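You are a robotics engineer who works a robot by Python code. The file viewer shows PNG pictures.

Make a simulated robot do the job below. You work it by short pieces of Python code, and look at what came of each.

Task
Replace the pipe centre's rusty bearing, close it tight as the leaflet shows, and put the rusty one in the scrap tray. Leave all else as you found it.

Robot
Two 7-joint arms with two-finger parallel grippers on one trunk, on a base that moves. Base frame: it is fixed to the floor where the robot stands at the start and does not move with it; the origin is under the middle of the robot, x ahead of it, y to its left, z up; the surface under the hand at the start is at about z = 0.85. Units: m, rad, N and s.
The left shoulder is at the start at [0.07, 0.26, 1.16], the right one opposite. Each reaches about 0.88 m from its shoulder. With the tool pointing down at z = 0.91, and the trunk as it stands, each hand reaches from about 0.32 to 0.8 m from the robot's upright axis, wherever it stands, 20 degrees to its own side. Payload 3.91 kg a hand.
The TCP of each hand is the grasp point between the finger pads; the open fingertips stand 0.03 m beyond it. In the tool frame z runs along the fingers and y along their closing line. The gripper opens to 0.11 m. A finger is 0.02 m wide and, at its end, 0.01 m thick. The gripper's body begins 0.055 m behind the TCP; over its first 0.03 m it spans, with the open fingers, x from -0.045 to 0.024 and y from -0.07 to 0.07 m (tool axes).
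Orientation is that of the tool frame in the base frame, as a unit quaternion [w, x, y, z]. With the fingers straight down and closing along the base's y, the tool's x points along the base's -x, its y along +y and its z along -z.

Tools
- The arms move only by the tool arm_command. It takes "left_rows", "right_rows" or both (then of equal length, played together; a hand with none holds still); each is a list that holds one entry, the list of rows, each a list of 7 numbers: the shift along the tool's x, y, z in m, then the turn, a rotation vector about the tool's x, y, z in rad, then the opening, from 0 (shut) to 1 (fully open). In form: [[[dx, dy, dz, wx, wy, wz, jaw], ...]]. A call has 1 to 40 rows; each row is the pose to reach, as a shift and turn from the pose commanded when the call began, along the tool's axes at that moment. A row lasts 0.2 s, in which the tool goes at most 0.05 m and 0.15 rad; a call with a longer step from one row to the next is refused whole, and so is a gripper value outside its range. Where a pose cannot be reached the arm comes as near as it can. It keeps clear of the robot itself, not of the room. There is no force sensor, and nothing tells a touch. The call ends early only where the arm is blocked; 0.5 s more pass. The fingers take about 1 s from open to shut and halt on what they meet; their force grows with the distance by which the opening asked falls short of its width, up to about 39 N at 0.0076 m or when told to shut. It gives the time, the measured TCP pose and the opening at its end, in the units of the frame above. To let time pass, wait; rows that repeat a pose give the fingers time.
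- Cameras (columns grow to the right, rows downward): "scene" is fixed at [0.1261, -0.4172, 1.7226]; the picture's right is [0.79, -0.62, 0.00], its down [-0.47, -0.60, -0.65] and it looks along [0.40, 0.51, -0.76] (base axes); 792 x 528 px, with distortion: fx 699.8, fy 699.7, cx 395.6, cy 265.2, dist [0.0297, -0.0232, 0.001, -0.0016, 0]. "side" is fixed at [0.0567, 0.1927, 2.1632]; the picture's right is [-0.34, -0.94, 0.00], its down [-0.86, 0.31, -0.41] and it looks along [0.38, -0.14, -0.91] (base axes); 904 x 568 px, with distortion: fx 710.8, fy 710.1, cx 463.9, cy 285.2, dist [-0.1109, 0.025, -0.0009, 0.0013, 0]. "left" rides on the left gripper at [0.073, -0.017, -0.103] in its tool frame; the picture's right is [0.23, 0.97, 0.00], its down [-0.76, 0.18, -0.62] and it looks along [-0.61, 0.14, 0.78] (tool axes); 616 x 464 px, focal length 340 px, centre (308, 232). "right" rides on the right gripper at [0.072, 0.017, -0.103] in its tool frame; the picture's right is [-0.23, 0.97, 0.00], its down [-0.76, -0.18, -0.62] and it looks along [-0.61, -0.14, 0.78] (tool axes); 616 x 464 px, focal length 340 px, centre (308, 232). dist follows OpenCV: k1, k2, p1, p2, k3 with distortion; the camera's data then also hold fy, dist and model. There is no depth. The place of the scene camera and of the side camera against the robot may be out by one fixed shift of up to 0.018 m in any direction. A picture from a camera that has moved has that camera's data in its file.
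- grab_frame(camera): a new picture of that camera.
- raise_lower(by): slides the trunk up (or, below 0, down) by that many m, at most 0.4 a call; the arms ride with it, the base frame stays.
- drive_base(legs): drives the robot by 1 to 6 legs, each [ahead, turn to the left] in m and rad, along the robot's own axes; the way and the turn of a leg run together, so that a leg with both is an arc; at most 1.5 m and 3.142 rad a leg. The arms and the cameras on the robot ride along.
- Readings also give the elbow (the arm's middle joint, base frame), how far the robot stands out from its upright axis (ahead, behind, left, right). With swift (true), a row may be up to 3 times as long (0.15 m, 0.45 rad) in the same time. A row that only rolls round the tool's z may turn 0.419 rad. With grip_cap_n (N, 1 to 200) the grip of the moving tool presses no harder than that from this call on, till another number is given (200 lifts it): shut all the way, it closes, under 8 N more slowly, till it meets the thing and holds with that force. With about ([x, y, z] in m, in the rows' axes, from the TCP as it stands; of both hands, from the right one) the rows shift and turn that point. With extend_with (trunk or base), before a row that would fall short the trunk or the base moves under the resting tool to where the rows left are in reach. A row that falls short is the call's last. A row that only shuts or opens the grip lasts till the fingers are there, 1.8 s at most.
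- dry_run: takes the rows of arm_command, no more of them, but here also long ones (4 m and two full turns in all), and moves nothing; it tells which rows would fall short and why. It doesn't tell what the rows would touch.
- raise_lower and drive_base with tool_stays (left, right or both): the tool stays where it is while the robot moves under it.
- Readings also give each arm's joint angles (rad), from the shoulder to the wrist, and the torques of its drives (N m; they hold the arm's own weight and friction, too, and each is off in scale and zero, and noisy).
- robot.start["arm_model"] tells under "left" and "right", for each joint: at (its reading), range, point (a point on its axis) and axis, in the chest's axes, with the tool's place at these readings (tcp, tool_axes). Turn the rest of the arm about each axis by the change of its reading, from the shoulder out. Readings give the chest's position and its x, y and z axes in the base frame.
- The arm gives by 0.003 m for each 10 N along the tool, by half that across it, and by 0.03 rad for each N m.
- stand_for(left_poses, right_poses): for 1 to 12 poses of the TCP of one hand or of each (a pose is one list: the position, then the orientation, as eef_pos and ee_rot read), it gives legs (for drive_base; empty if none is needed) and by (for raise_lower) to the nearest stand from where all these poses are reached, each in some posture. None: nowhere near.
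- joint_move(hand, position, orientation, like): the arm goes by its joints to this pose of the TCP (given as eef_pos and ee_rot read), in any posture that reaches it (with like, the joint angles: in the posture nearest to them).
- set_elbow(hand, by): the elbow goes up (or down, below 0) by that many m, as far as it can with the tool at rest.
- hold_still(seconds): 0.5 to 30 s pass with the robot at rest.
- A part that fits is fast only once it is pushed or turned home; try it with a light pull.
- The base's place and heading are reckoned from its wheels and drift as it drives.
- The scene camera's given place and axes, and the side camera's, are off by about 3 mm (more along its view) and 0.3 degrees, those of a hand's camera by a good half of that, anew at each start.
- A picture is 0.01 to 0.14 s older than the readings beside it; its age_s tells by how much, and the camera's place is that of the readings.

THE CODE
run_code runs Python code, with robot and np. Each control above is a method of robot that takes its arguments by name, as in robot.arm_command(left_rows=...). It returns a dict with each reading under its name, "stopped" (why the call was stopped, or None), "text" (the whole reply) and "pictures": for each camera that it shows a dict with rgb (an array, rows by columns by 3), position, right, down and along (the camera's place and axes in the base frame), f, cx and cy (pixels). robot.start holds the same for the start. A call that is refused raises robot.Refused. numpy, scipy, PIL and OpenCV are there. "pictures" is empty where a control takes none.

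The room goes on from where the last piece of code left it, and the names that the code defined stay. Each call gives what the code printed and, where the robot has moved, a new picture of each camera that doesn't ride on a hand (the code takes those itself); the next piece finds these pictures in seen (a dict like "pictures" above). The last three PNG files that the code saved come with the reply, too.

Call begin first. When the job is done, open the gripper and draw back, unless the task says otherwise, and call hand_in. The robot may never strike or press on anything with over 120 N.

Request:
begin()

```text
The code runs in /workdir/runs/start0.
t: 0.0
left_eef_pos: [0.5921, 0.1457, 1.2146]
left_ee_rot: [-0.001, 0.001, 1.0, 0.0]
left_gripper_width: 0.1101
left_joint angles: [2.384, -0.086, -2.473, 0.944, -1.459, 1.183, 2.257]
left_joint torques: [17.82, 5.08, 0.58, -6.38, -0.3, -0.05, 0.1]
left_elbow: [0.3452, 0.2081, 1.4151]
right_eef_pos: [0.5386, -0.3539, 1.114]
right_ee_rot: [0.0, 0.0, 1.0, -0.001]
right_gripper_width: 0.1101
right_joint angles: [2.335, 0.613, -2.192, 1.56, -1.459, 0.604, 2.356]
right_joint torques: [17.39, -5.55, 7.4, -3.24, -0.25, 0.12, 0.05]
right_elbow: [0.3168, -0.4574, 1.3708]
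trunk travel left (down, up): [-0.67, 0.27]
robot x, y, heading: [0.0033, 0.0019, -0.003]
stands out: [0.646, 0.284, 0.323, 0.541]
chest position: [0.0004, -0.0005, 1.1602]
chest axes: [[1.0, 0.0, -0.0002], [0.0, 1.0, 0.0001], [0.0002, -0.0001, 1.0]]
at 0 s; pictures: scene, side
```

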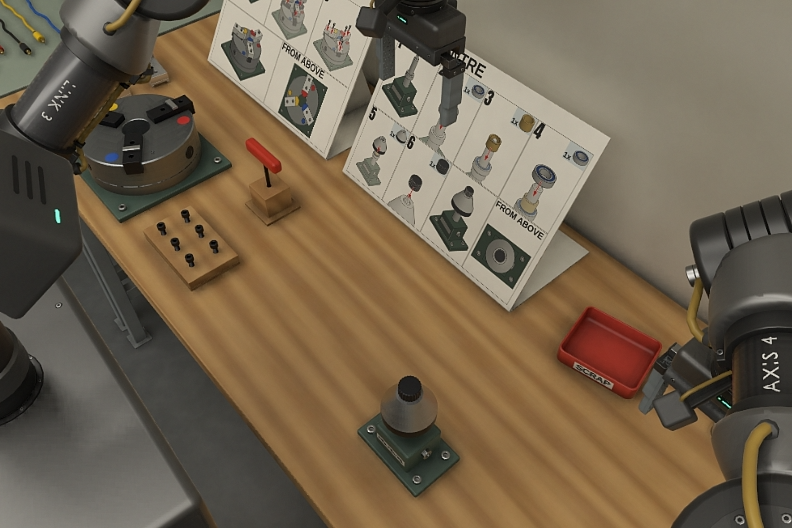

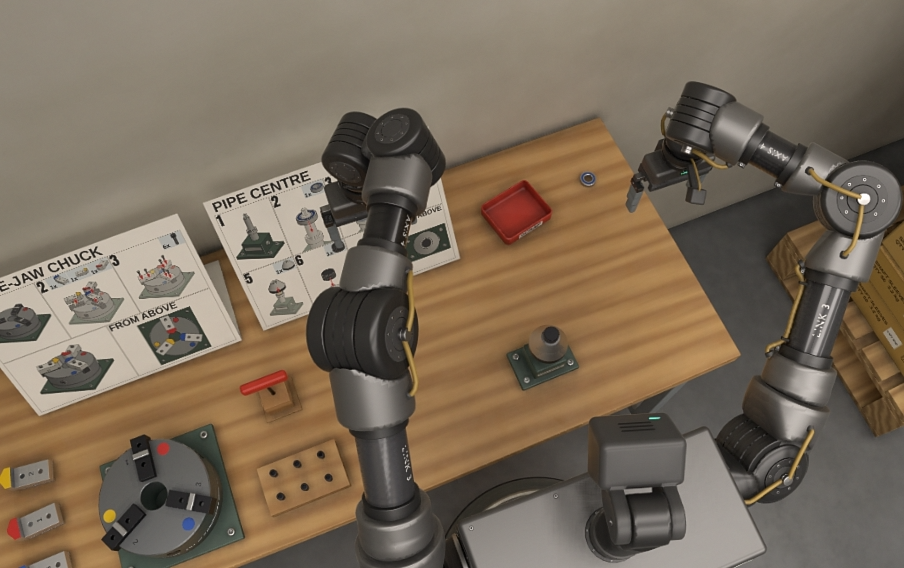

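```python
from PIL import Image
import json
print(robot.start.keys())
print(robot.start['arm_model'])
for c in ['left','right']:
    r=robot.grab_frame(camera=c)
    print(r['text'])
    p=r['pictures'][c]
    print({k:v for k,v in p.items() if k!='rgb'})
    Image.fromarray(p['rgb']).save(c+'.png')
p=robot.start['pictures']['scene']
print({k:v for k,v in p.items() if k!='rgb'})
Image.fromarray(p['rgb']).crop((320,20,640,320)).resize((1280,1200),Image.LANCZOS).save('leaf.png')
```

```text
dict_keys(['stopped', 'text', 't', 'left_eef_pos', 'left_ee_rot', 'left_gripper_width', 'left_joint angles', 'left_joint torques', 'left_elbow', 'right_eef_pos', 'right_ee_rot', 'right_gripper_width', 'right_joint angles', 'right_joint torques', 'right_elbow', 'trunk travel left (down, up)', 'robot x, y, heading', 'stands out', 'chest position', 'chest axes', 'pictures', 'arm_model'])
{'left': {'at': [2.38499, -0.08552, -2.47366, 0.94422, -1.45997, 1.18264, 2.25636], 'range': [[-1.15192, 2.96706], [-0.40143, 2.56563], [-2.56563, 2.56563], [0.03491, 2.51327], [-1.46608, 1.46608], [-2.00713, 2.00713], [-3.00197, 3.00197]], 'point': [[0.0698, 0.1879, 0.0001], [0.0698, 0.2603, 0.0001], [0.1474, 0.2506, 0.0823], [0.3451, 0.2089, 0.2564], [0.5462, 0.0904, 0.2752], [0.5916, 0.1459, 0.2458], [0.5915, 0.1459, 0.1908]], 'axis': [[0.0, -1.0, 0.0001], [-0.7273, 0.0001, 0.6863], [-0.6838, 0.0853, -0.7246], [0.4964, 0.7822, -0.3765], [-0.2404, -0.2929, -0.9255], [-0.7741, 0.6331, 0.0007], [0.0008, -0.0001, 1.0]], 'slides': [False, False, False, False, False, False, False], 'tcp': [0.5914, 0.146, 0.0558], 'tool_axes': [[-1.0, 0.0, 0.0008], [0.0, 1.0, 0.0001], [-0.0008, 0.0001, -1.0]]}, 'right': {'at': [2.33525, 0.61296, -2.19283, 1.56067, -1.45997, 0.60319, 2.35707], 'range': [[-1.15192, 2.96706], [-0.40143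, 2.56563], [-2.56563, 2.56563], [0.03491, 2.51327], [-1.46608, 1.46608], [-2.00713, 2.00713], [-3.00197, 3.00197]], 'point': [[0.0698, -0.1876, 0.0001], [0.0698, -0.26, 0.0001], [0.1368, -0.3253, 0.0644], [0.3161, -0.457, 0.2114], [0.5075, -0.3221, 0.2079], [0.5386, -0.3532, 0.144], [0.5386, -0.3532, 0.089]], 'axis': [[0.0, -1.0, 0.0001], [0.6923, -0.0001, -0.7216], [0.5903, -0.5752, 0.5663], [-0.3208, 0.4767, 0.8185], [0.5828, -0.5818, 0.5673], [0.7066, 0.7077, 0.0], [0.0, 0.0, -1.0]], 'slides': [False, False, False, False, False, False, False], 'tcp': [0.5386, -0.3532, -0.046], 'tool_axes': [[-1.0, 0.0001, 0.0], [0.0001, 1.0, 0.0], [0.0, 0.0, -1.0]]}}
taken
{'position': array([0.519 , 0.1282, 1.3195]), 'right': array([-2.276e-01,  9.737e-01,  8.000e-04]), 'down': array([0.7626, 0.1778, 0.6219]), 'along': array([ 0.6055,  0.1422, -0.7831]), 'f': 340.2, 'cx': 308.0, 'cy': 232.0, 'age_s': 0.028}
taken
{'position': array([ 0.4656, -0.3361,  1.2154]), 'right': array([ 0.2277,  0.9737, -0.001 ]), 'down': array([ 0.7623, -0.1775,  0.6224]), 'along': array([ 0.6059, -0.1425, -0.7827]), 'f': 340.2, 'cx': 308.0, 'cy': 232.0, 'age_s': 0.032}
{'position': array([ 0.1261, -0.4172,  1.7226]), 'right': array([ 0.7859, -0.6184,  0.    ]), 'down': array([-0.4708, -0.5983, -0.6483]), 'along': array([ 0.4009,  0.5095, -0.7614]), 'f': 699.8, 'cx': 395.6, 'cy': 265.2, 'fy': 699.7, 'dist': array([ 0.0297, -0.0232,  0.001 , -0.0016,  0.    ]), 'model': 'radial', 'age_s': 0.045}
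at 0 s; pictures: left.png, right.png, leaf.png
```

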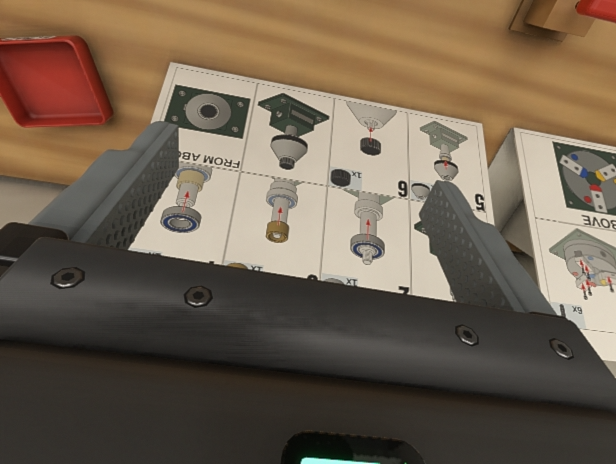

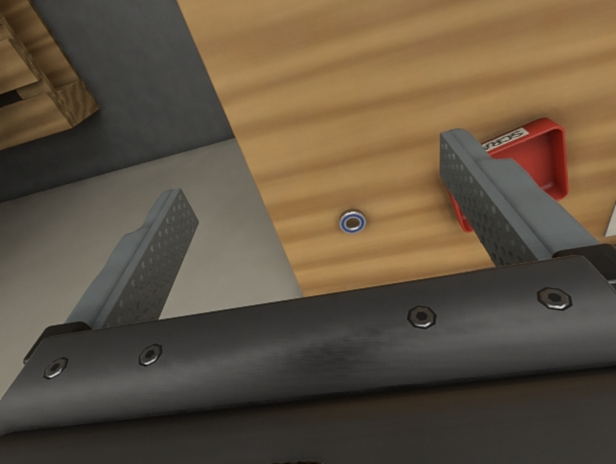

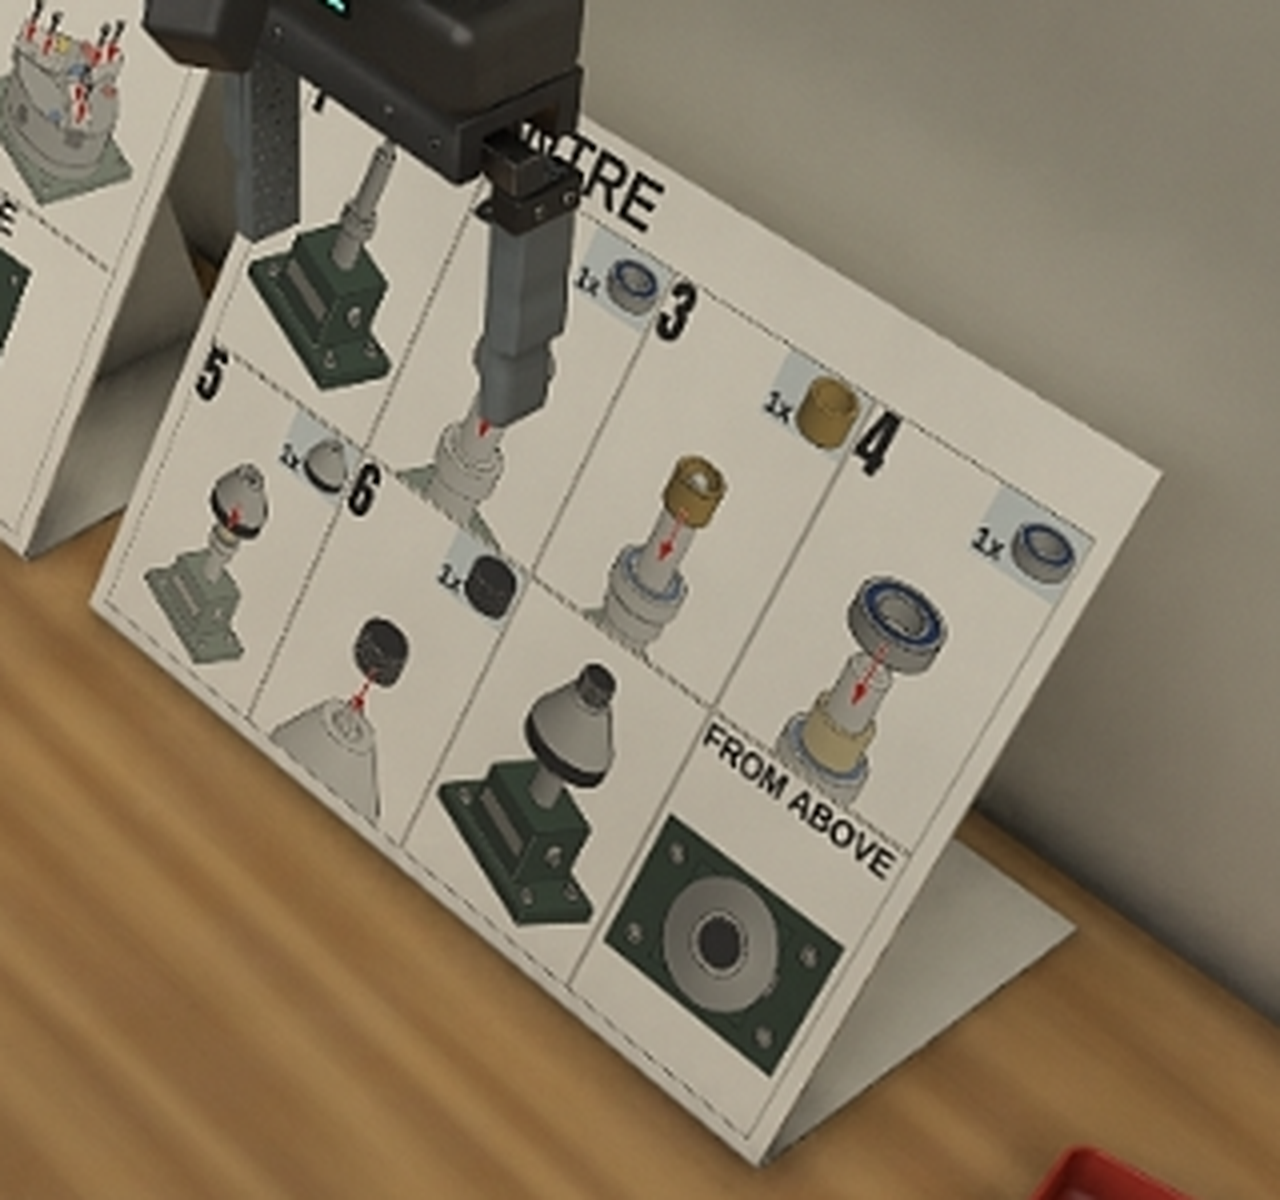

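```python
import cv2
from scipy.spatial.transform import Rotation as Rot
def q2R(q): return Rot.from_quat([q[1],q[2],q[3],q[0]]).as_matrix()
def R2q(R):
    q=Rot.from_matrix(R).as_quat(); return [q[3],q[0],q[1],q[2]]
def Kof(p): return np.array([[p['f'],0,p['cx']],[0,p.get('fy',p['f']),p['cy']],[0,0,1]])
def Rc(p):
    M=np.array([p['right'],p['down'],p['along']],float).T
    U,S,V=np.linalg.svd(M); return U@V
def ray(p,u,v):
    d=np.array(p.get('dist',np.zeros(5)),float)
    x=cv2.undistortPoints(np.array([[[u,v]]],float),Kof(p),d)[0,0]
    r=Rc(p)@np.array([x[0],x[1],1]); return np.array(p['position'],float),r/np.linalg.norm(r)
def proj(p,X):
    X=np.atleast_2d(np.array(X,float)); Y=(X-p['position'])@Rc(p)
    d=np.array(p.get('dist',np.zeros(5)),float)
    return cv2.projectPoints(Y.reshape(-1,1,3),np.zeros(3),np.zeros(3),Kof(p),d)[0].reshape(-1,2)
def onz(p,u,v,z):
    o,r=ray(p,u,v); return o+r*(z-o[2])/r[2]
def tri(obs):
    A=np.zeros((3,3));b=np.zeros(3);rs=[]
    for p,u,v in obs:
        o,r=ray(p,u,v);M=np.eye(3)-np.outer(r,r);A+=M;b+=M@o;rs.append((o,M))
    X=np.linalg.solve(A,b); return X,[float(np.linalg.norm(M@(X-o))) for o,M in rs]
def crop(p,box,s,name):
    im=Image.fromarray(p['rgb'] if isinstance(p,dict) else p).crop(box)
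    im.resize((int(im.width*s),int(im.height*s)),Image.BICUBIC).save(name)
np.set_printoptions(precision=4,suppress=True)
S0=robot.start['pictures']['scene'];D0=robot.start['pictures']['side']
print('cap',tri([(S0,409,385),(D0,551,333)]))
print('tray',onz(S0,609,350,.86),onz(D0,516,212,.86))
print('brg',onz(D0,588,179,.855))
for u,v in [(600,118),(740,355)]: print('table',onz(D0,u,v,.85))
crop(S0,(340,350,480,510),7,'a.png');crop(D0,(480,300,600,410),8,'b.png')
```

```text
cap (array([ 0.402 , -0.0945,  1.0108]), [0.0019659568407667458, 0.001965956840766768])
tray [ 0.7253 -0.1615  0.86  ] [ 0.7253 -0.1694  0.86  ]
brg [ 0.751 -0.349  0.855]
table [ 0.8947 -0.4457  0.85  ]
table [ 0.2794 -0.4681  0.85  ]
at 0 s; pictures: a.png, b.png
```

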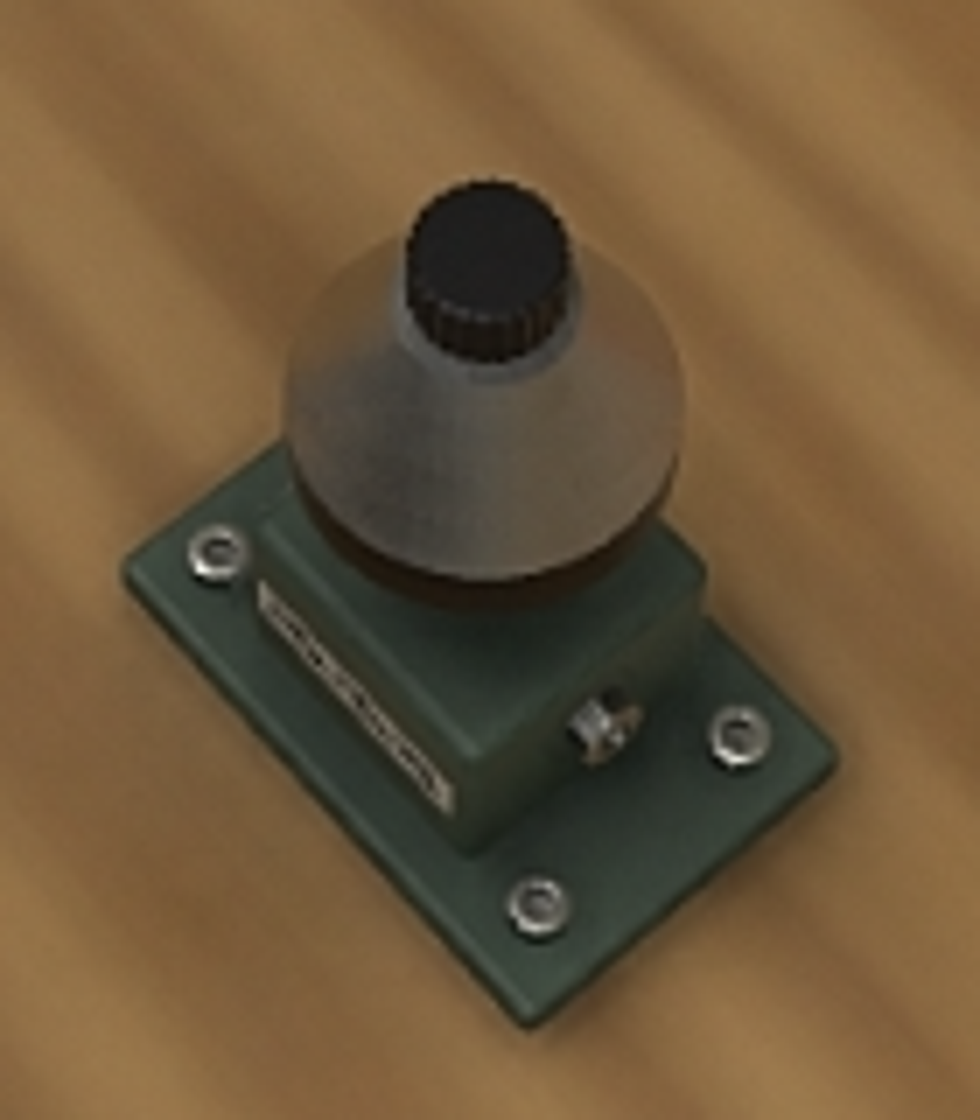

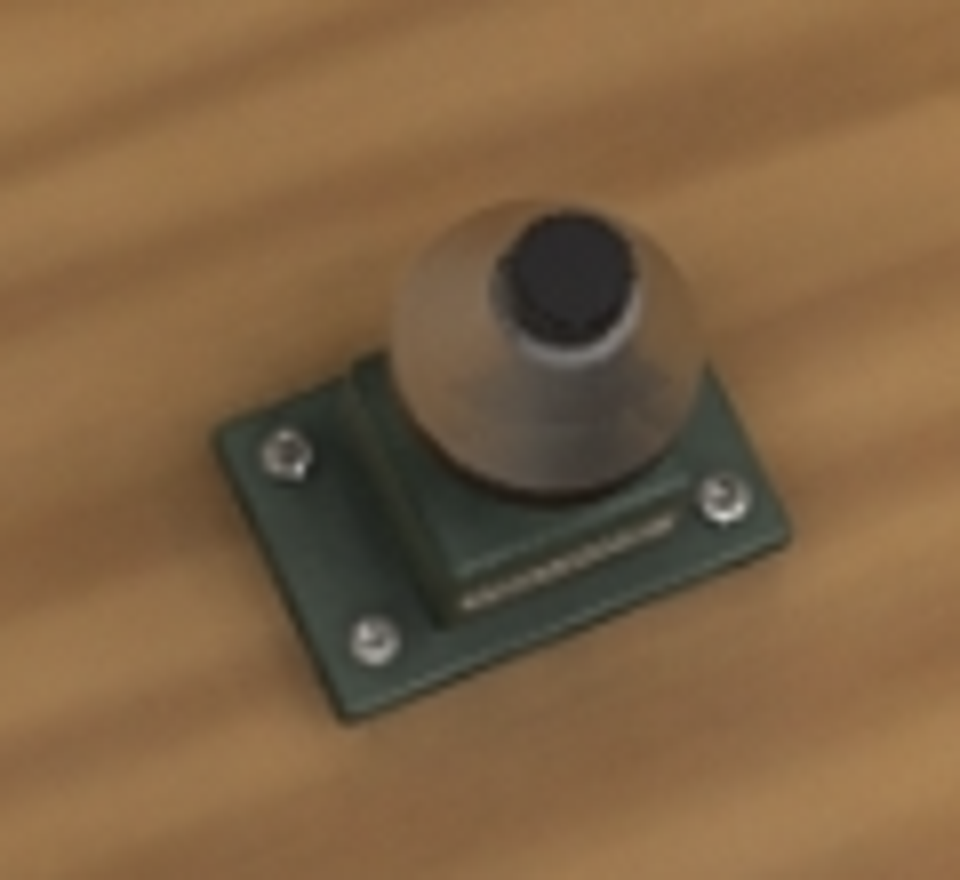

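```python
ST={'r':robot.start}
def upd(r):
    if 'left_eef_pos' in r: ST['r']=r
    return r
def meas(h):
    r=ST['r']; return np.array(r[h+'_eef_pos'],float),q2R(r[h+'_ee_rot'])
CMD={h:meas(h) for h in ['left','right']}
JAW={'left':1.0,'right':1.0}
RD=np.array([[-1,0,0],[0,1,0],[0,0,-1.]])
def Rz(a): return Rot.from_rotvec([0,0,a]).as_matrix()
def Ry(a): return Rot.from_rotvec([0,a,0]).as_matrix()
def Rx(a): return Rot.from_rotvec([a,0,0]).as_matrix()
def rows_for(h,poses):
    p0,R0=CMD[h]; rows=[]
    for p,R,j in poses:
        rows.append([float(x) for x in list(R0.T@(np.array(p)-p0))+list(Rot.from_matrix(R0.T@R).as_rotvec())+[j]])
    return rows
def show(h):
    r=ST['r'];p,R=meas(h)
    print(h,'t',r['t'],'pos',p,'err',(p-CMD[h][0])*1000,'roterr',Rot.from_matrix(R@CMD[h][1].T).as_rotvec(),'w',r[h+'_gripper_width'],'q',np.array(r[h+'_joint angles']),'stop',r['stopped'])
def play(h,poses,quiet=False,**kw):
    r=upd(robot.arm_command(**{h+'_rows':[rows_for(h,poses)]},**kw))
    CMD[h]=(np.array(poses[-1][0],float),poses[-1][1]);JAW[h]=poses[-1][2]
    if r['stopped']:
        print('STOPPED',r['text']); CMD[h]=meas(h)
    if not quiet: show(h)
    return r
def path(h,p=None,R=None,j=None,step=0.03,rstep=0.12,start=None):
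    p0,R0=start if start is not None else CMD[h]
    p=p0 if p is None else np.array(p,float); R=R0 if R is None else R; j=JAW[h] if j is None else j
    rv=Rot.from_matrix(R0.T@R).as_rotvec()
    n=max(1,int(np.ceil(np.linalg.norm(p-p0)/step-1e-6)),int(np.ceil(np.linalg.norm(rv)/rstep-1e-6)))
    return [(p0+(p-p0)*i/n,R0@Rot.from_rotvec(rv*i/n).as_matrix(),j) for i in range(1,n+1)]
def move(h,p=None,R=None,j=None,step=0.03,rstep=0.12,quiet=False,**kw):
    P=path(h,p,R,j,step,rstep)
    for i in range(0,len(P),40):
        r=play(h,P[i:i+40],quiet=quiet or i+40<len(P),**kw)
        if r['stopped']: break
    return r
def dry(h,p=None,R=None):
    r=robot.dry_run(**{h+'_rows':[rows_for(h,path(h,p,R,step=.1,rstep=.3))]}); print(r['text'])
def grab(c,name=None):
    r=upd(robot.grab_frame(camera=c)); p=r['pictures'][c]
    if name: Image.fromarray(p['rgb']).save(name)
    return p
r=move('left',[0.58,0.20,1.24],Ry(-0.45)@RD)
print(r['text']);print(r['pictures'].keys())
p=grab('left');Image.fromarray(p['rgb']).rotate(180).resize((1232,928),Image.BICUBIC).save('a.png')
```

```text
left t 2.0 pos [0.5799 0.2017 1.2409] err [-0.1  1.7  0.9] roterr [ 0.0035 -0.0016  0.0028] w 0.1101 q [ 2.522  0.372 -2.063  1.613 -1.257  0.449  2.768] stop None
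t: 2.0
left_eef_pos: [0.5799, 0.2017, 1.2409]
left_ee_rot: [0.224, -0.001, 0.975, 0.002]
left_gripper_width: 0.1101
left_joint angles: [2.522, 0.372, -2.063, 1.613, -1.257, 0.449, 2.768]
left_joint torques: [14.31, -0.06, 4.35, -5.88, 0.0, -0.42, 0.1]
left_elbow: [0.2921, 0.3722, 1.4451]
right_eef_pos: [0.539, -0.3543, 1.1136]
right_ee_rot: [0.0, 0.0, 1.0, -0.001]
right_gripper_width: 0.1101
right_joint angles: [2.334, 0.614, -2.192, 1.562, -1.459, 0.602, 2.358]
right_joint torques: [17.3, -5.76, 7.34, -3.24, -0.23, 0.14, 0.06]
right_elbow: [0.3189, -0.4532, 1.3704]
left joints allow a turn about the tool's z of: [5.934, -0.175]
trunk travel left (down, up): [-0.67, 0.27]
robot x, y, heading: [0.0033, 0.0019, -0.003]
stands out: [0.601, 0.284, 0.45, 0.542]
chest position: [0.0005, -0.0012, 1.1599]
chest axes: [[1.0, 0.0, -0.0003], [0.0, 1.0, 0.0004], [0.0003, -0.0004, 1.0]]
dict_keys([])
at 2 s; pictures: scene, side, a.png
```

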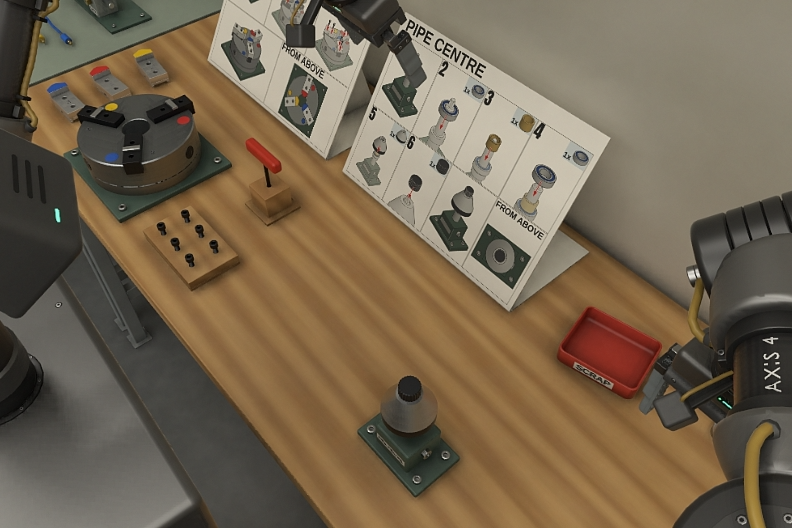

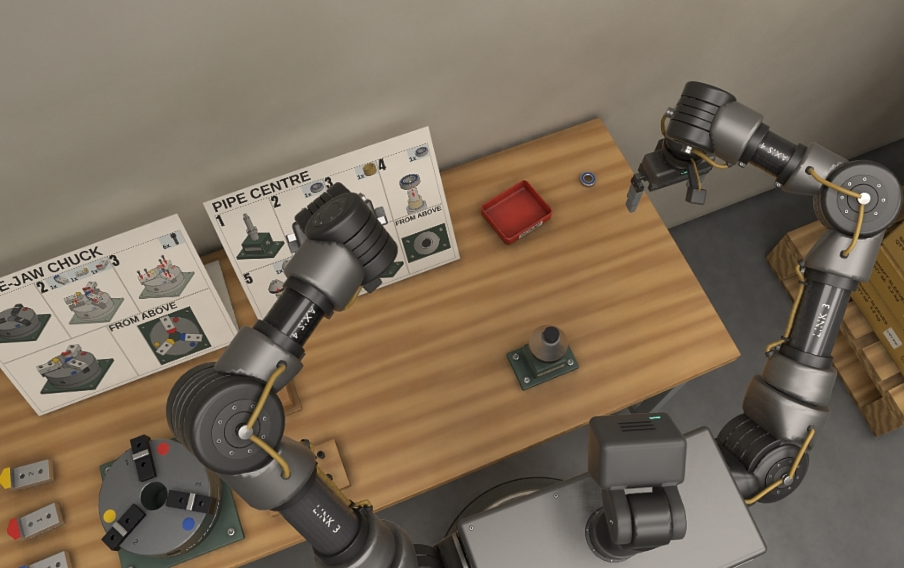

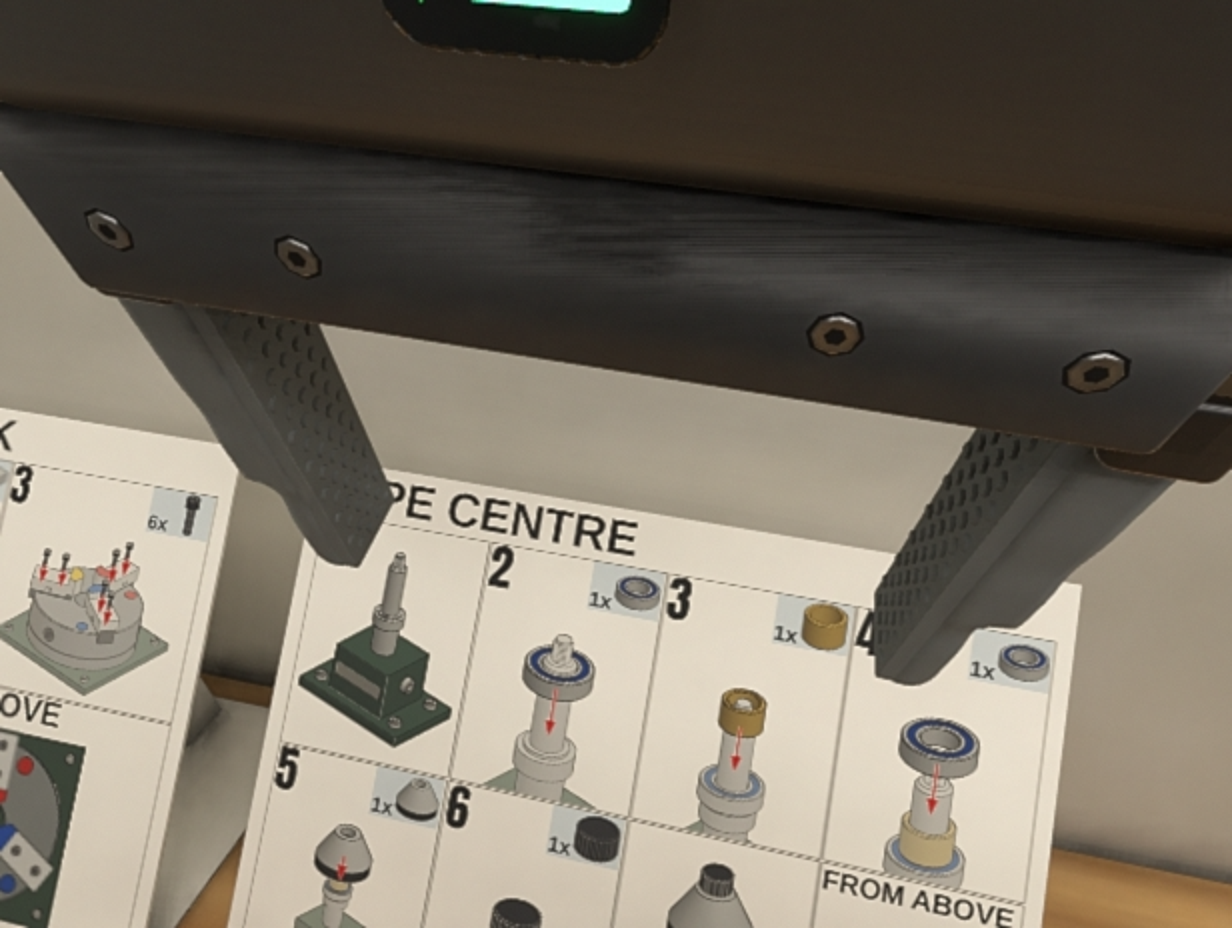

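```python
r=move('left',[0.56,0.17,1.06],Ry(-0.5)@RD)
p=grab('left');Image.fromarray(p['rgb']).rotate(180).resize((1232,928),Image.BICUBIC).save('a.png')
r=move('left',[0.56,0.15,1.0],Ry(-0.35)@RD)
p=grab('left');Image.fromarray(p['rgb']).rotate(180).resize((1232,928),Image.BICUBIC).save('b.png')
```

```text
left t 4.4 pos [0.568  0.1776 1.1039] err [ 8.   7.6 43.9] roterr [ 0.0044  0.0154 -0.0009] w 0.1101 q [ 2.107  0.463 -1.705  1.908 -1.454  0.007  3.011] stop None
left t 5.6 pos [0.5648 0.1584 1.0441] err [ 4.8  8.4 44.1] roterr [0.0016 0.0144 0.0023] w 0.1101 q [ 2.054  0.393 -1.829  1.84  -1.342  0.077  3.011] stop None
at 6 s; pictures: scene, side, a.png, b.png
```

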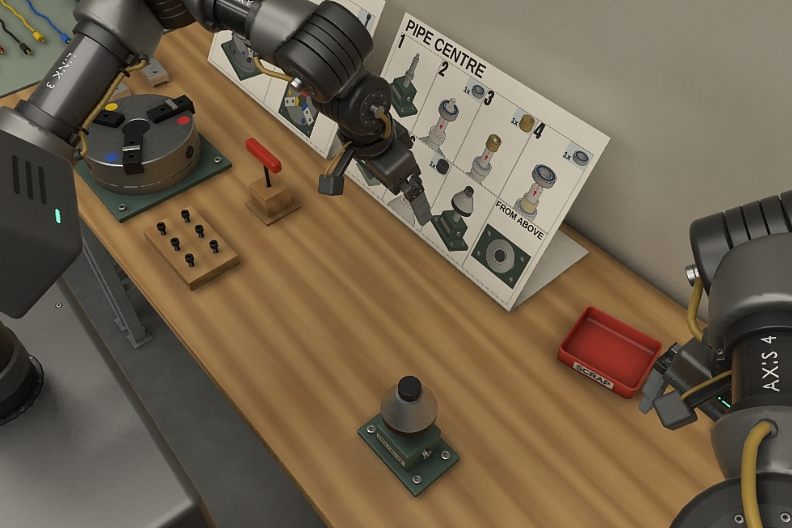

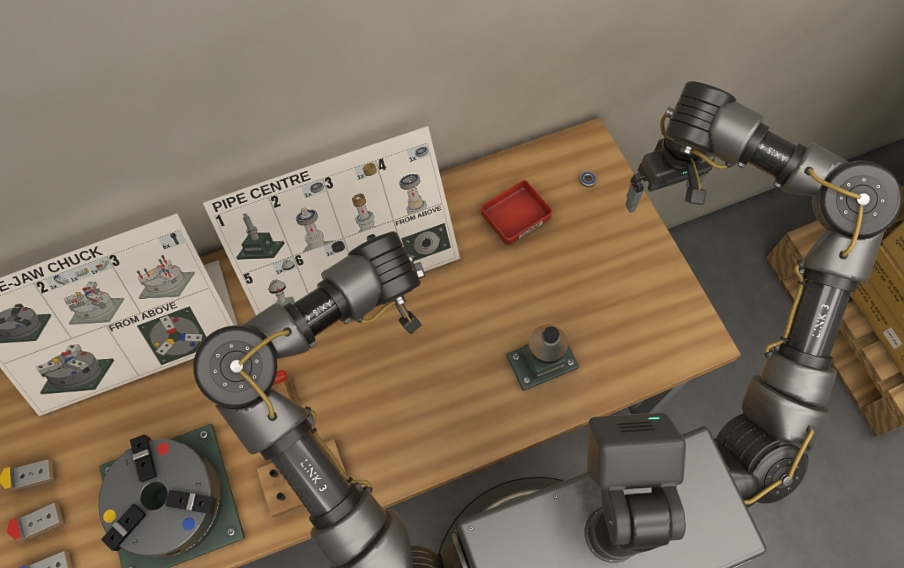

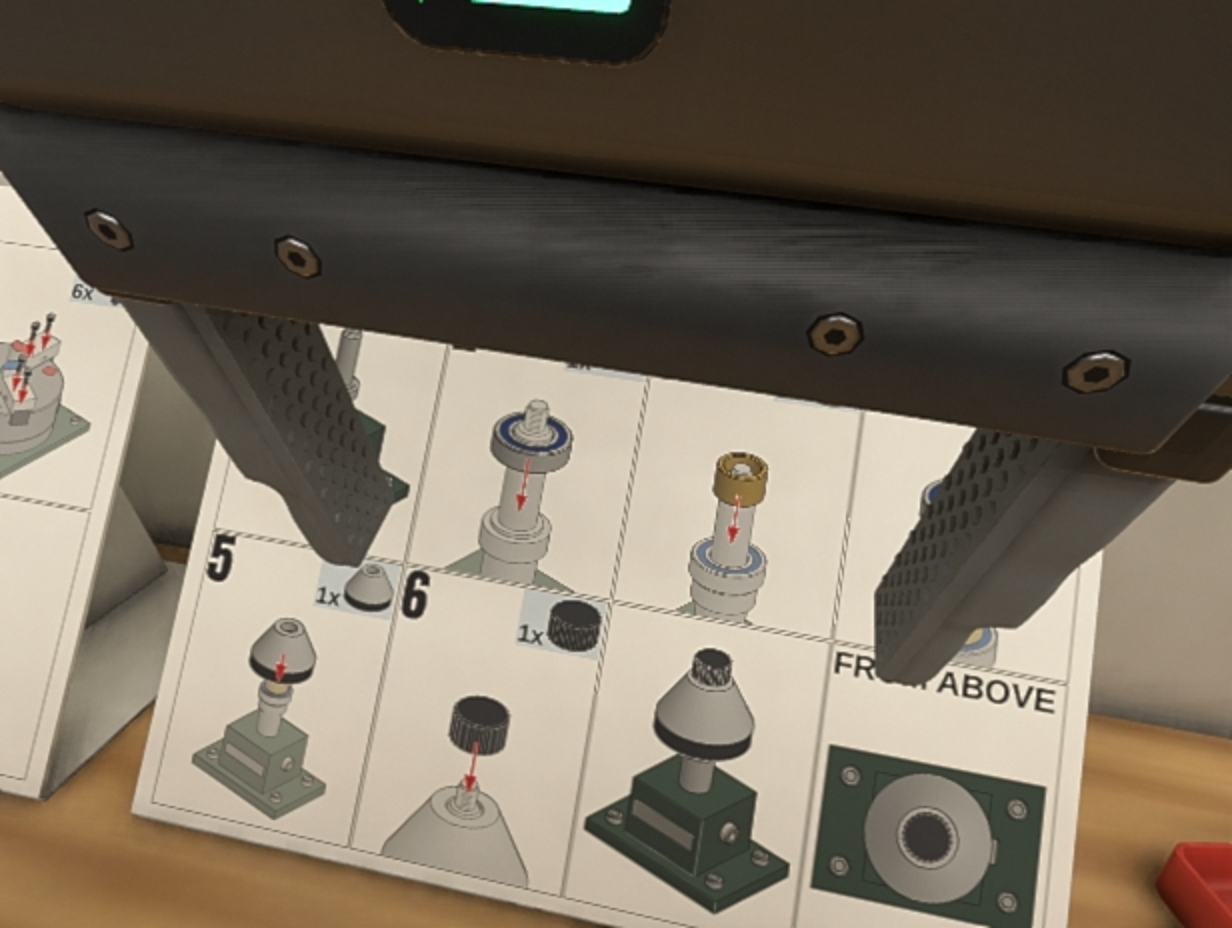

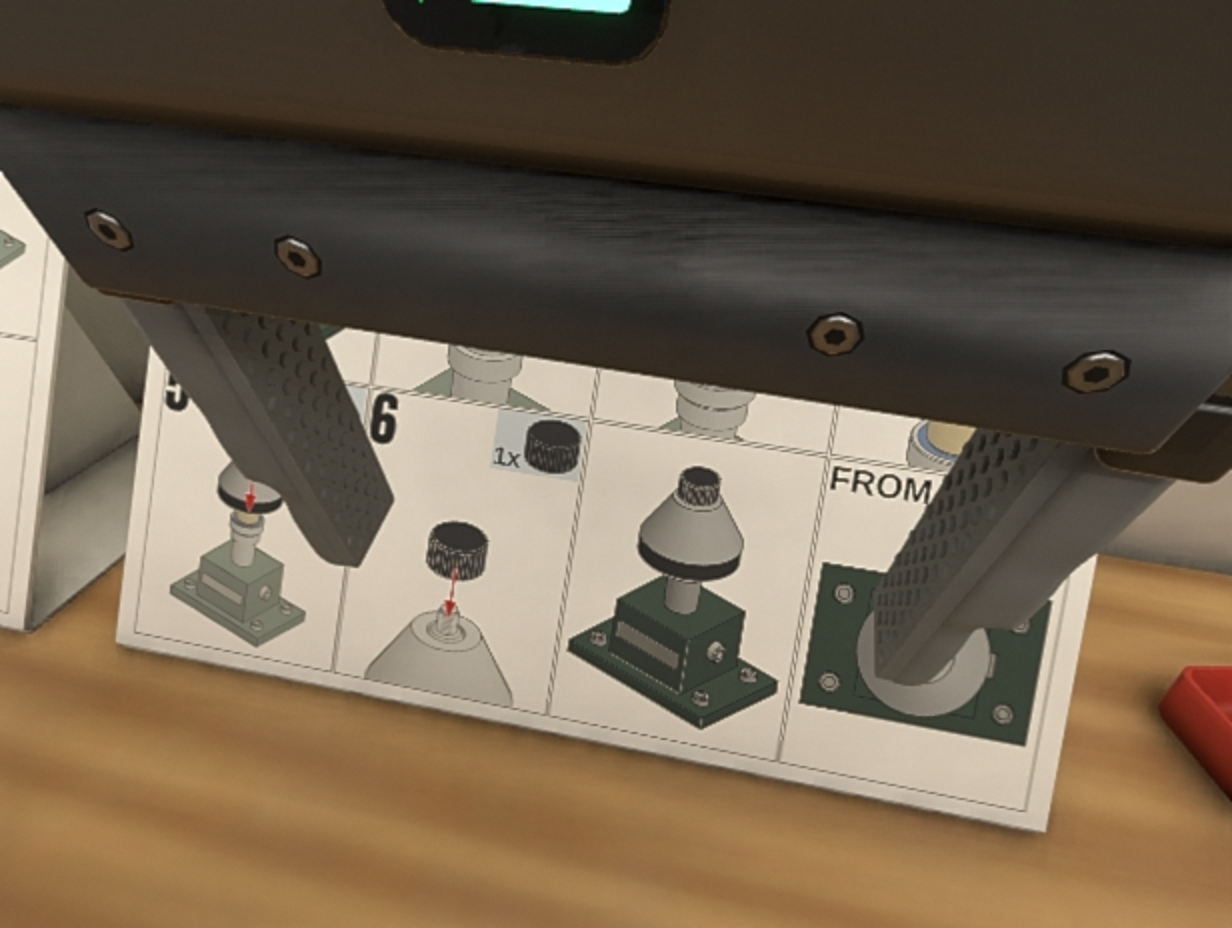

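```python
print(r['text'])
CMD['left']=meas('left')
def play(h,poses,quiet=False,**kw):
    r=upd(robot.arm_command(**{h+'_rows':[rows_for(h,poses)]},**kw))
    CMD[h]=(np.array(poses[-1][0],float),poses[-1][1]);JAW[h]=poses[-1][2]
    first=r['text'].split('\nt: ')[0] if not r['text'].startswith('t: ') else ''
    if first: print('MSG',first)
    if not quiet: show(h)
    p,R=meas(h)
    if r['stopped'] or np.linalg.norm(p-CMD[h][0])>0.012 or Rot.from_matrix(R.T@CMD[h][1]).magnitude()>0.08:
        print('SHORT/STOPPED',r['text']); CMD[h]=meas(h); r['stopped']=r['stopped'] or 'short'
    return r
r=move('left',[0.52,0.25,1.15],RD)
dry('right',[0.40,-0.095,1.12],RD)
```

```text
t: 5.6
left_eef_pos: [0.5648, 0.1584, 1.0441]
left_ee_rot: [0.167, -0.001, 0.986, 0.001]
left_gripper_width: 0.1101
left_joint angles: [2.054, 0.393, -1.829, 1.84, -1.342, 0.077, 3.011]
left_joint torques: [17.91, 1.58, 6.61, -2.95, -0.19, -0.46, 0.1]
left_elbow: [0.3924, 0.377, 1.3206]
right_eef_pos: [0.5388, -0.3537, 1.1138]
right_ee_rot: [0.0, 0.0, 1.0, -0.001]
right_gripper_width: 0.1101
right_joint angles: [2.335, 0.613, -2.194, 1.559, -1.461, 0.604, 2.356]
right_joint torques: [17.34, -5.98, 7.55, -3.4, -0.29, 0.13, 0.0]
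right_elbow: [0.3138, -0.4574, 1.3706]
left joints allow a turn about the tool's z of: [6.109, 0.0]
trunk travel left (down, up): [-0.67, 0.27]
robot x, y, heading: [0.0033, 0.0019, -0.003]
stands out: [0.593, 0.284, 0.444, 0.541]
chest position: [-0.0009, -0.0001, 1.1583]
chest axes: [[1.0, 0.0, -0.0002], [0.0, 1.0, -0.0002], [0.0002, 0.0002, 1.0]]
left t 7.1 pos [0.5186 0.2516 1.1511] err [-1.4  1.6  1.1] roterr [-0.004  0.    -0.002] w 0.1101 q [ 2.443  0.435 -2.194  1.667 -1.316  0.75   2.649] stop None
right hand would fall short: row 2, 3 (row 2: joint 5, 7 at its end (1 is at the shoulder); short by 0.018 m and 0.0 rad; another posture of the arm reaches the last pose; with extend_with the robot looks for a place from which the rows are in reach)
at 7 s; pictures: scene, side
```

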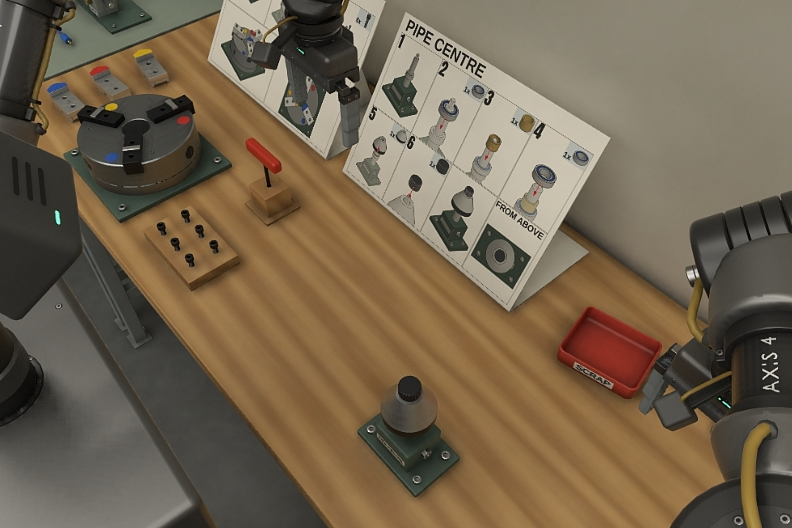

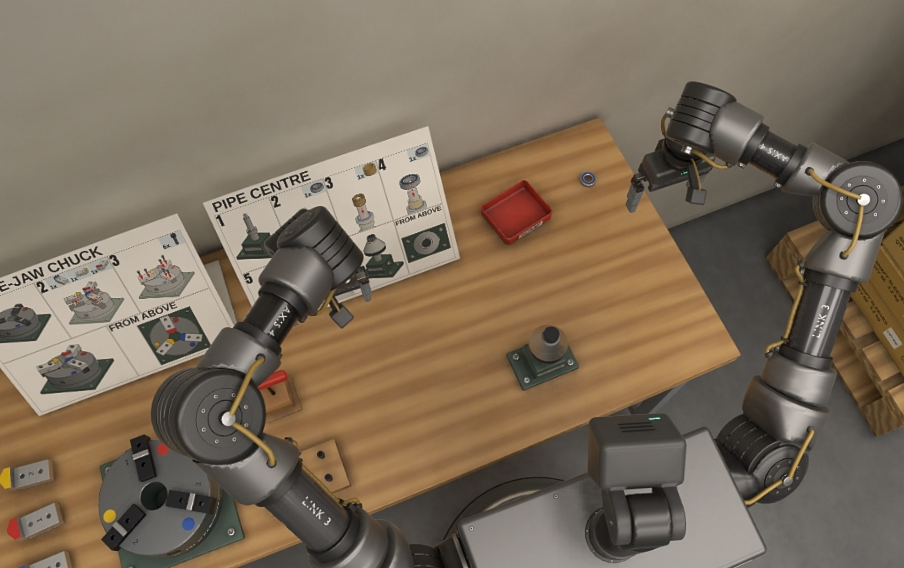

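```python
from scipy.optimize import least_squares
AM=robot.start['arm_model']
def fk(h,q,full=False):
    m=AM[h];R=np.eye(3);t=np.zeros(3);pts=[]
    for i in range(7):
        a=np.array(m['axis'][i]);a=a/np.linalg.norm(a);p=np.array(m['point'][i])
        pts.append(R@p+t)
        Ri=Rot.from_rotvec(a*(q[i]-m['at'][i])).as_matrix()
        t=R@(p-Ri@p)+t;R=R@Ri
    T=np.array(m['tool_axes']).T
    if full: return R@np.array(m['tcp'])+t,R@T,np.array(pts)
    return R@np.array(m['tcp'])+t,R@T
def ik(h,p,R,cz,q0=None,n=12,seed=0,w=0.003):
    rg=np.array(AM[h]['range']);mid=rg.mean(1);hw=(rg[:,1]-rg[:,0])/2
    pc=np.array(p)-[0,0,cz];rs=np.random.RandomState(seed);out=[]
    def f(q):
        a,B=fk(h,q);return np.r_[a-pc,0.3*Rot.from_matrix(B@R.T).as_rotvec(),w*((q-mid)/hw)**3]
    for k in range(n):
        s=np.clip(q0,rg[:,0]+1e-3,rg[:,1]-1e-3) if (q0 is not None and k==0) else mid+hw*rs.uniform(-.8,.8,7)
        o=least_squares(f,s,bounds=(rg[:,0],rg[:,1]),max_nfev=60)
        if np.linalg.norm(o.fun[:6])<1e-3 and not any(np.abs(o.x-x).max()<0.2 for x in out): out.append(o.x)
    return out
print(fk('left',ST['r']['left_joint angles']),ST['r']['chest position'])
for cz in [1.16,1.28,1.40]:
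  for p in [[0.40,-0.095,1.0],[0.75,-0.35,0.88]]:
    for q in ik('right',p,Rz(1.2)@RD,cz,q0=ST['r']['right_joint angles'],n=5):
        print(cz,p,q,'elbow',fk('right',q,True)[2][3]+[0,0,cz])
```

```text
(array([ 0.5191,  0.2518, -0.008 ]), array([[-1.    ,  0.0017,  0.0012],
       [ 0.0017,  1.    , -0.0059],
       [-0.0012, -0.0059, -1.    ]])) [-0.0005, -0.0004, 1.1595]
1.16 [0.4, -0.095, 1.0] [ 2.1639  0.2277 -1.9401  2.1937 -1.054   0.3431  2.3188] elbow [ 0.3871 -0.3172  1.3606]
1.28 [0.4, -0.095, 1.0] [ 1.8687  0.1766 -2.0358  2.155  -1.0715  0.0301  2.2874] elbow [ 0.4346 -0.2992  1.3777]
1.4 [0.4, -0.095, 1.0] [ 1.542   0.1699 -2.0763  1.9692 -1.1044 -0.2171  2.1257] elbow [ 0.4467 -0.2972  1.3743]
at 7 s; pictures: none, as the robot has not moved
```

```python
for yaw in [0,0.6,1.2]:
    dry('right',[0.751,-0.349,0.885],Rz(yaw)@RD)
dry('right',[0.751,-0.349,0.95],Rz(.6)@RD)
poses=[[0.751,-0.349,0.885]+R2q(Rz(.6)@RD),[0.751,-0.349,0.95]+R2q(Rz(.6)@RD),[0.40,-0.095,1.0]+R2q(Rz(1.2)@RD),[0.725,-0.165,0.9]+R2q(Rz(.6)@RD)]
print(robot.stand_for(right_poses=[[float(x) for x in p] for p in poses])['text'])
dry('right',[0.40,-0.095,1.09],Rz(1.2)@RD)
```

```text
right hand would fall short: row 4 (row 4: joint 3 at its end (1 is at the shoulder); short by 0.069 m and 0.0 rad; another posture of the arm reaches the last pose; with extend_with the robot looks for a place from which the rows are in reach)
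right hand would fall short: row 4 (row 4: joint 3 at its end (1 is at the shoulder); short by 0.069 m and 0.122 rad; another posture of the arm reaches the last pose; with extend_with the robot looks for a place from which the rows are in reach)
right hand would fall short: row 4, 5 (row 4: joint 3 at its end (1 is at the shoulder); short by 0.006 m and 0.017 rad; another posture of the arm reaches the last pose; with extend_with the robot looks for a place from which the rows are in reach)
right hand would fall short: row 3 (row 3: joint 3 at its end (1 is at the shoulder); short by 0.073 m and 0.157 rad; another posture of the arm reaches the last pose; with extend_with the robot looks for a place from which the rows are in reach)
legs: [[0.0, -0.464], [0.1677, 0.0], [0.0, 0.464]]
by: 0.0
every row is in reach
at 7 s; pictures: scene, side
```

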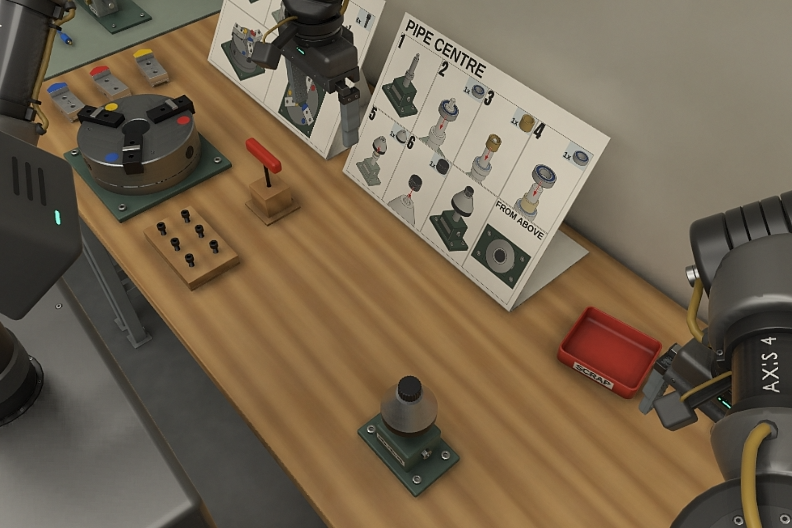

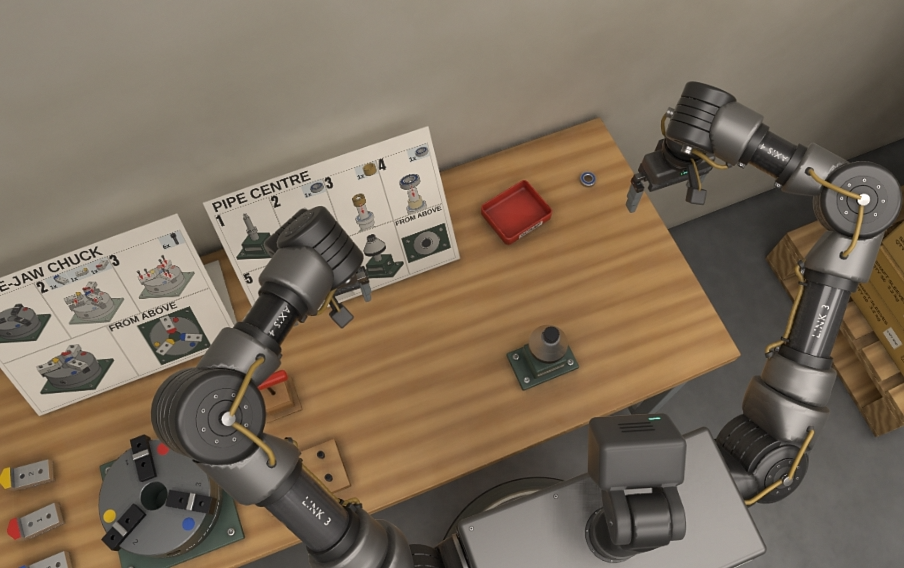

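```python
for cz in [1.08,1.16,1.24]:
  for p in [[0.751,-0.349,0.885],[0.751,-0.349,0.93]]:
    for q in ik('right',p,Rz(.6)@RD,cz,q0=ST['r']['right_joint angles'],n=5,w=0.0005):
        print(cz,p,q,'elbow',fk('right',q,True)[2][3]+[0,0,cz])
r=move('right',[0.40,-0.095,1.09],Rz(1.2)@RD)
print(r['text'])
V=[grab('right','a.png')]
```

```text
1.08 [0.751, -0.349, 0.885] [ 1.3884  0.1355  0.0461  0.3843 -0.1027 -1.7756 -0.6411] elbow [ 0.4439 -0.3126  1.0427]
1.08 [0.751, -0.349, 0.93] [ 1.4684  0.1348  0.0332  0.3536 -0.077  -1.8239 -0.6629] elbow [ 0.4458 -0.3119  1.0727]
1.16 [0.751, -0.349, 0.93] [ 1.3493  0.1306  0.0355  0.3577 -0.0438 -1.7093 -0.6918] elbow [ 0.4424 -0.3104  1.108 ]
right t 9.8 pos [ 0.3992 -0.0938  1.0895] err [-0.8  1.2 -0.5] roterr [ 0.0017  0.0011 -0.0018] w 0.1101 q [ 2.349  0.264 -1.871  2.121 -1.084  0.595  2.262] stop None
t: 9.8
left_eef_pos: [0.5193, 0.2504, 1.1498]
left_ee_rot: [0.0, 0.0, 1.0, -0.001]
left_gripper_width: 0.1101
left_joint angles: [2.438, 0.433, -2.194, 1.67, -1.314, 0.745, 2.655]
left_joint torques: [14.96, -0.43, 4.79, -5.12, -0.21, -0.12, 0.14]
left_elbow: [0.3125, 0.3951, 1.4209]
right_eef_pos: [0.3992, -0.0938, 1.0895]
right_ee_rot: [0.0, -0.564, 0.826, 0.001]
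right_gripper_width: 0.1101
right_joint angles: [2.349, 0.264, -1.871, 2.121, -1.084, 0.595, 2.262]
right_joint torques: [14.55, 1.73, 6.98, -3.54, -0.18, 0.17, 0.02]
right_elbow: [0.3429, -0.329, 1.418]
right joints allow a turn about the tool's z of: [0.698, -5.236]
trunk travel left (down, up): [-0.67, 0.27]
robot x, y, heading: [0.0033, 0.0019, -0.003]
stands out: [0.573, 0.284, 0.476, 0.403]
chest position: [-0.0006, -0.0012, 1.1607]
chest axes: [[1.0, 0.0, 0.0001], [0.0, 1.0, 0.0003], [-0.0001, -0.0003, 1.0]]
at 10 s; pictures: scene, side, a.png
```

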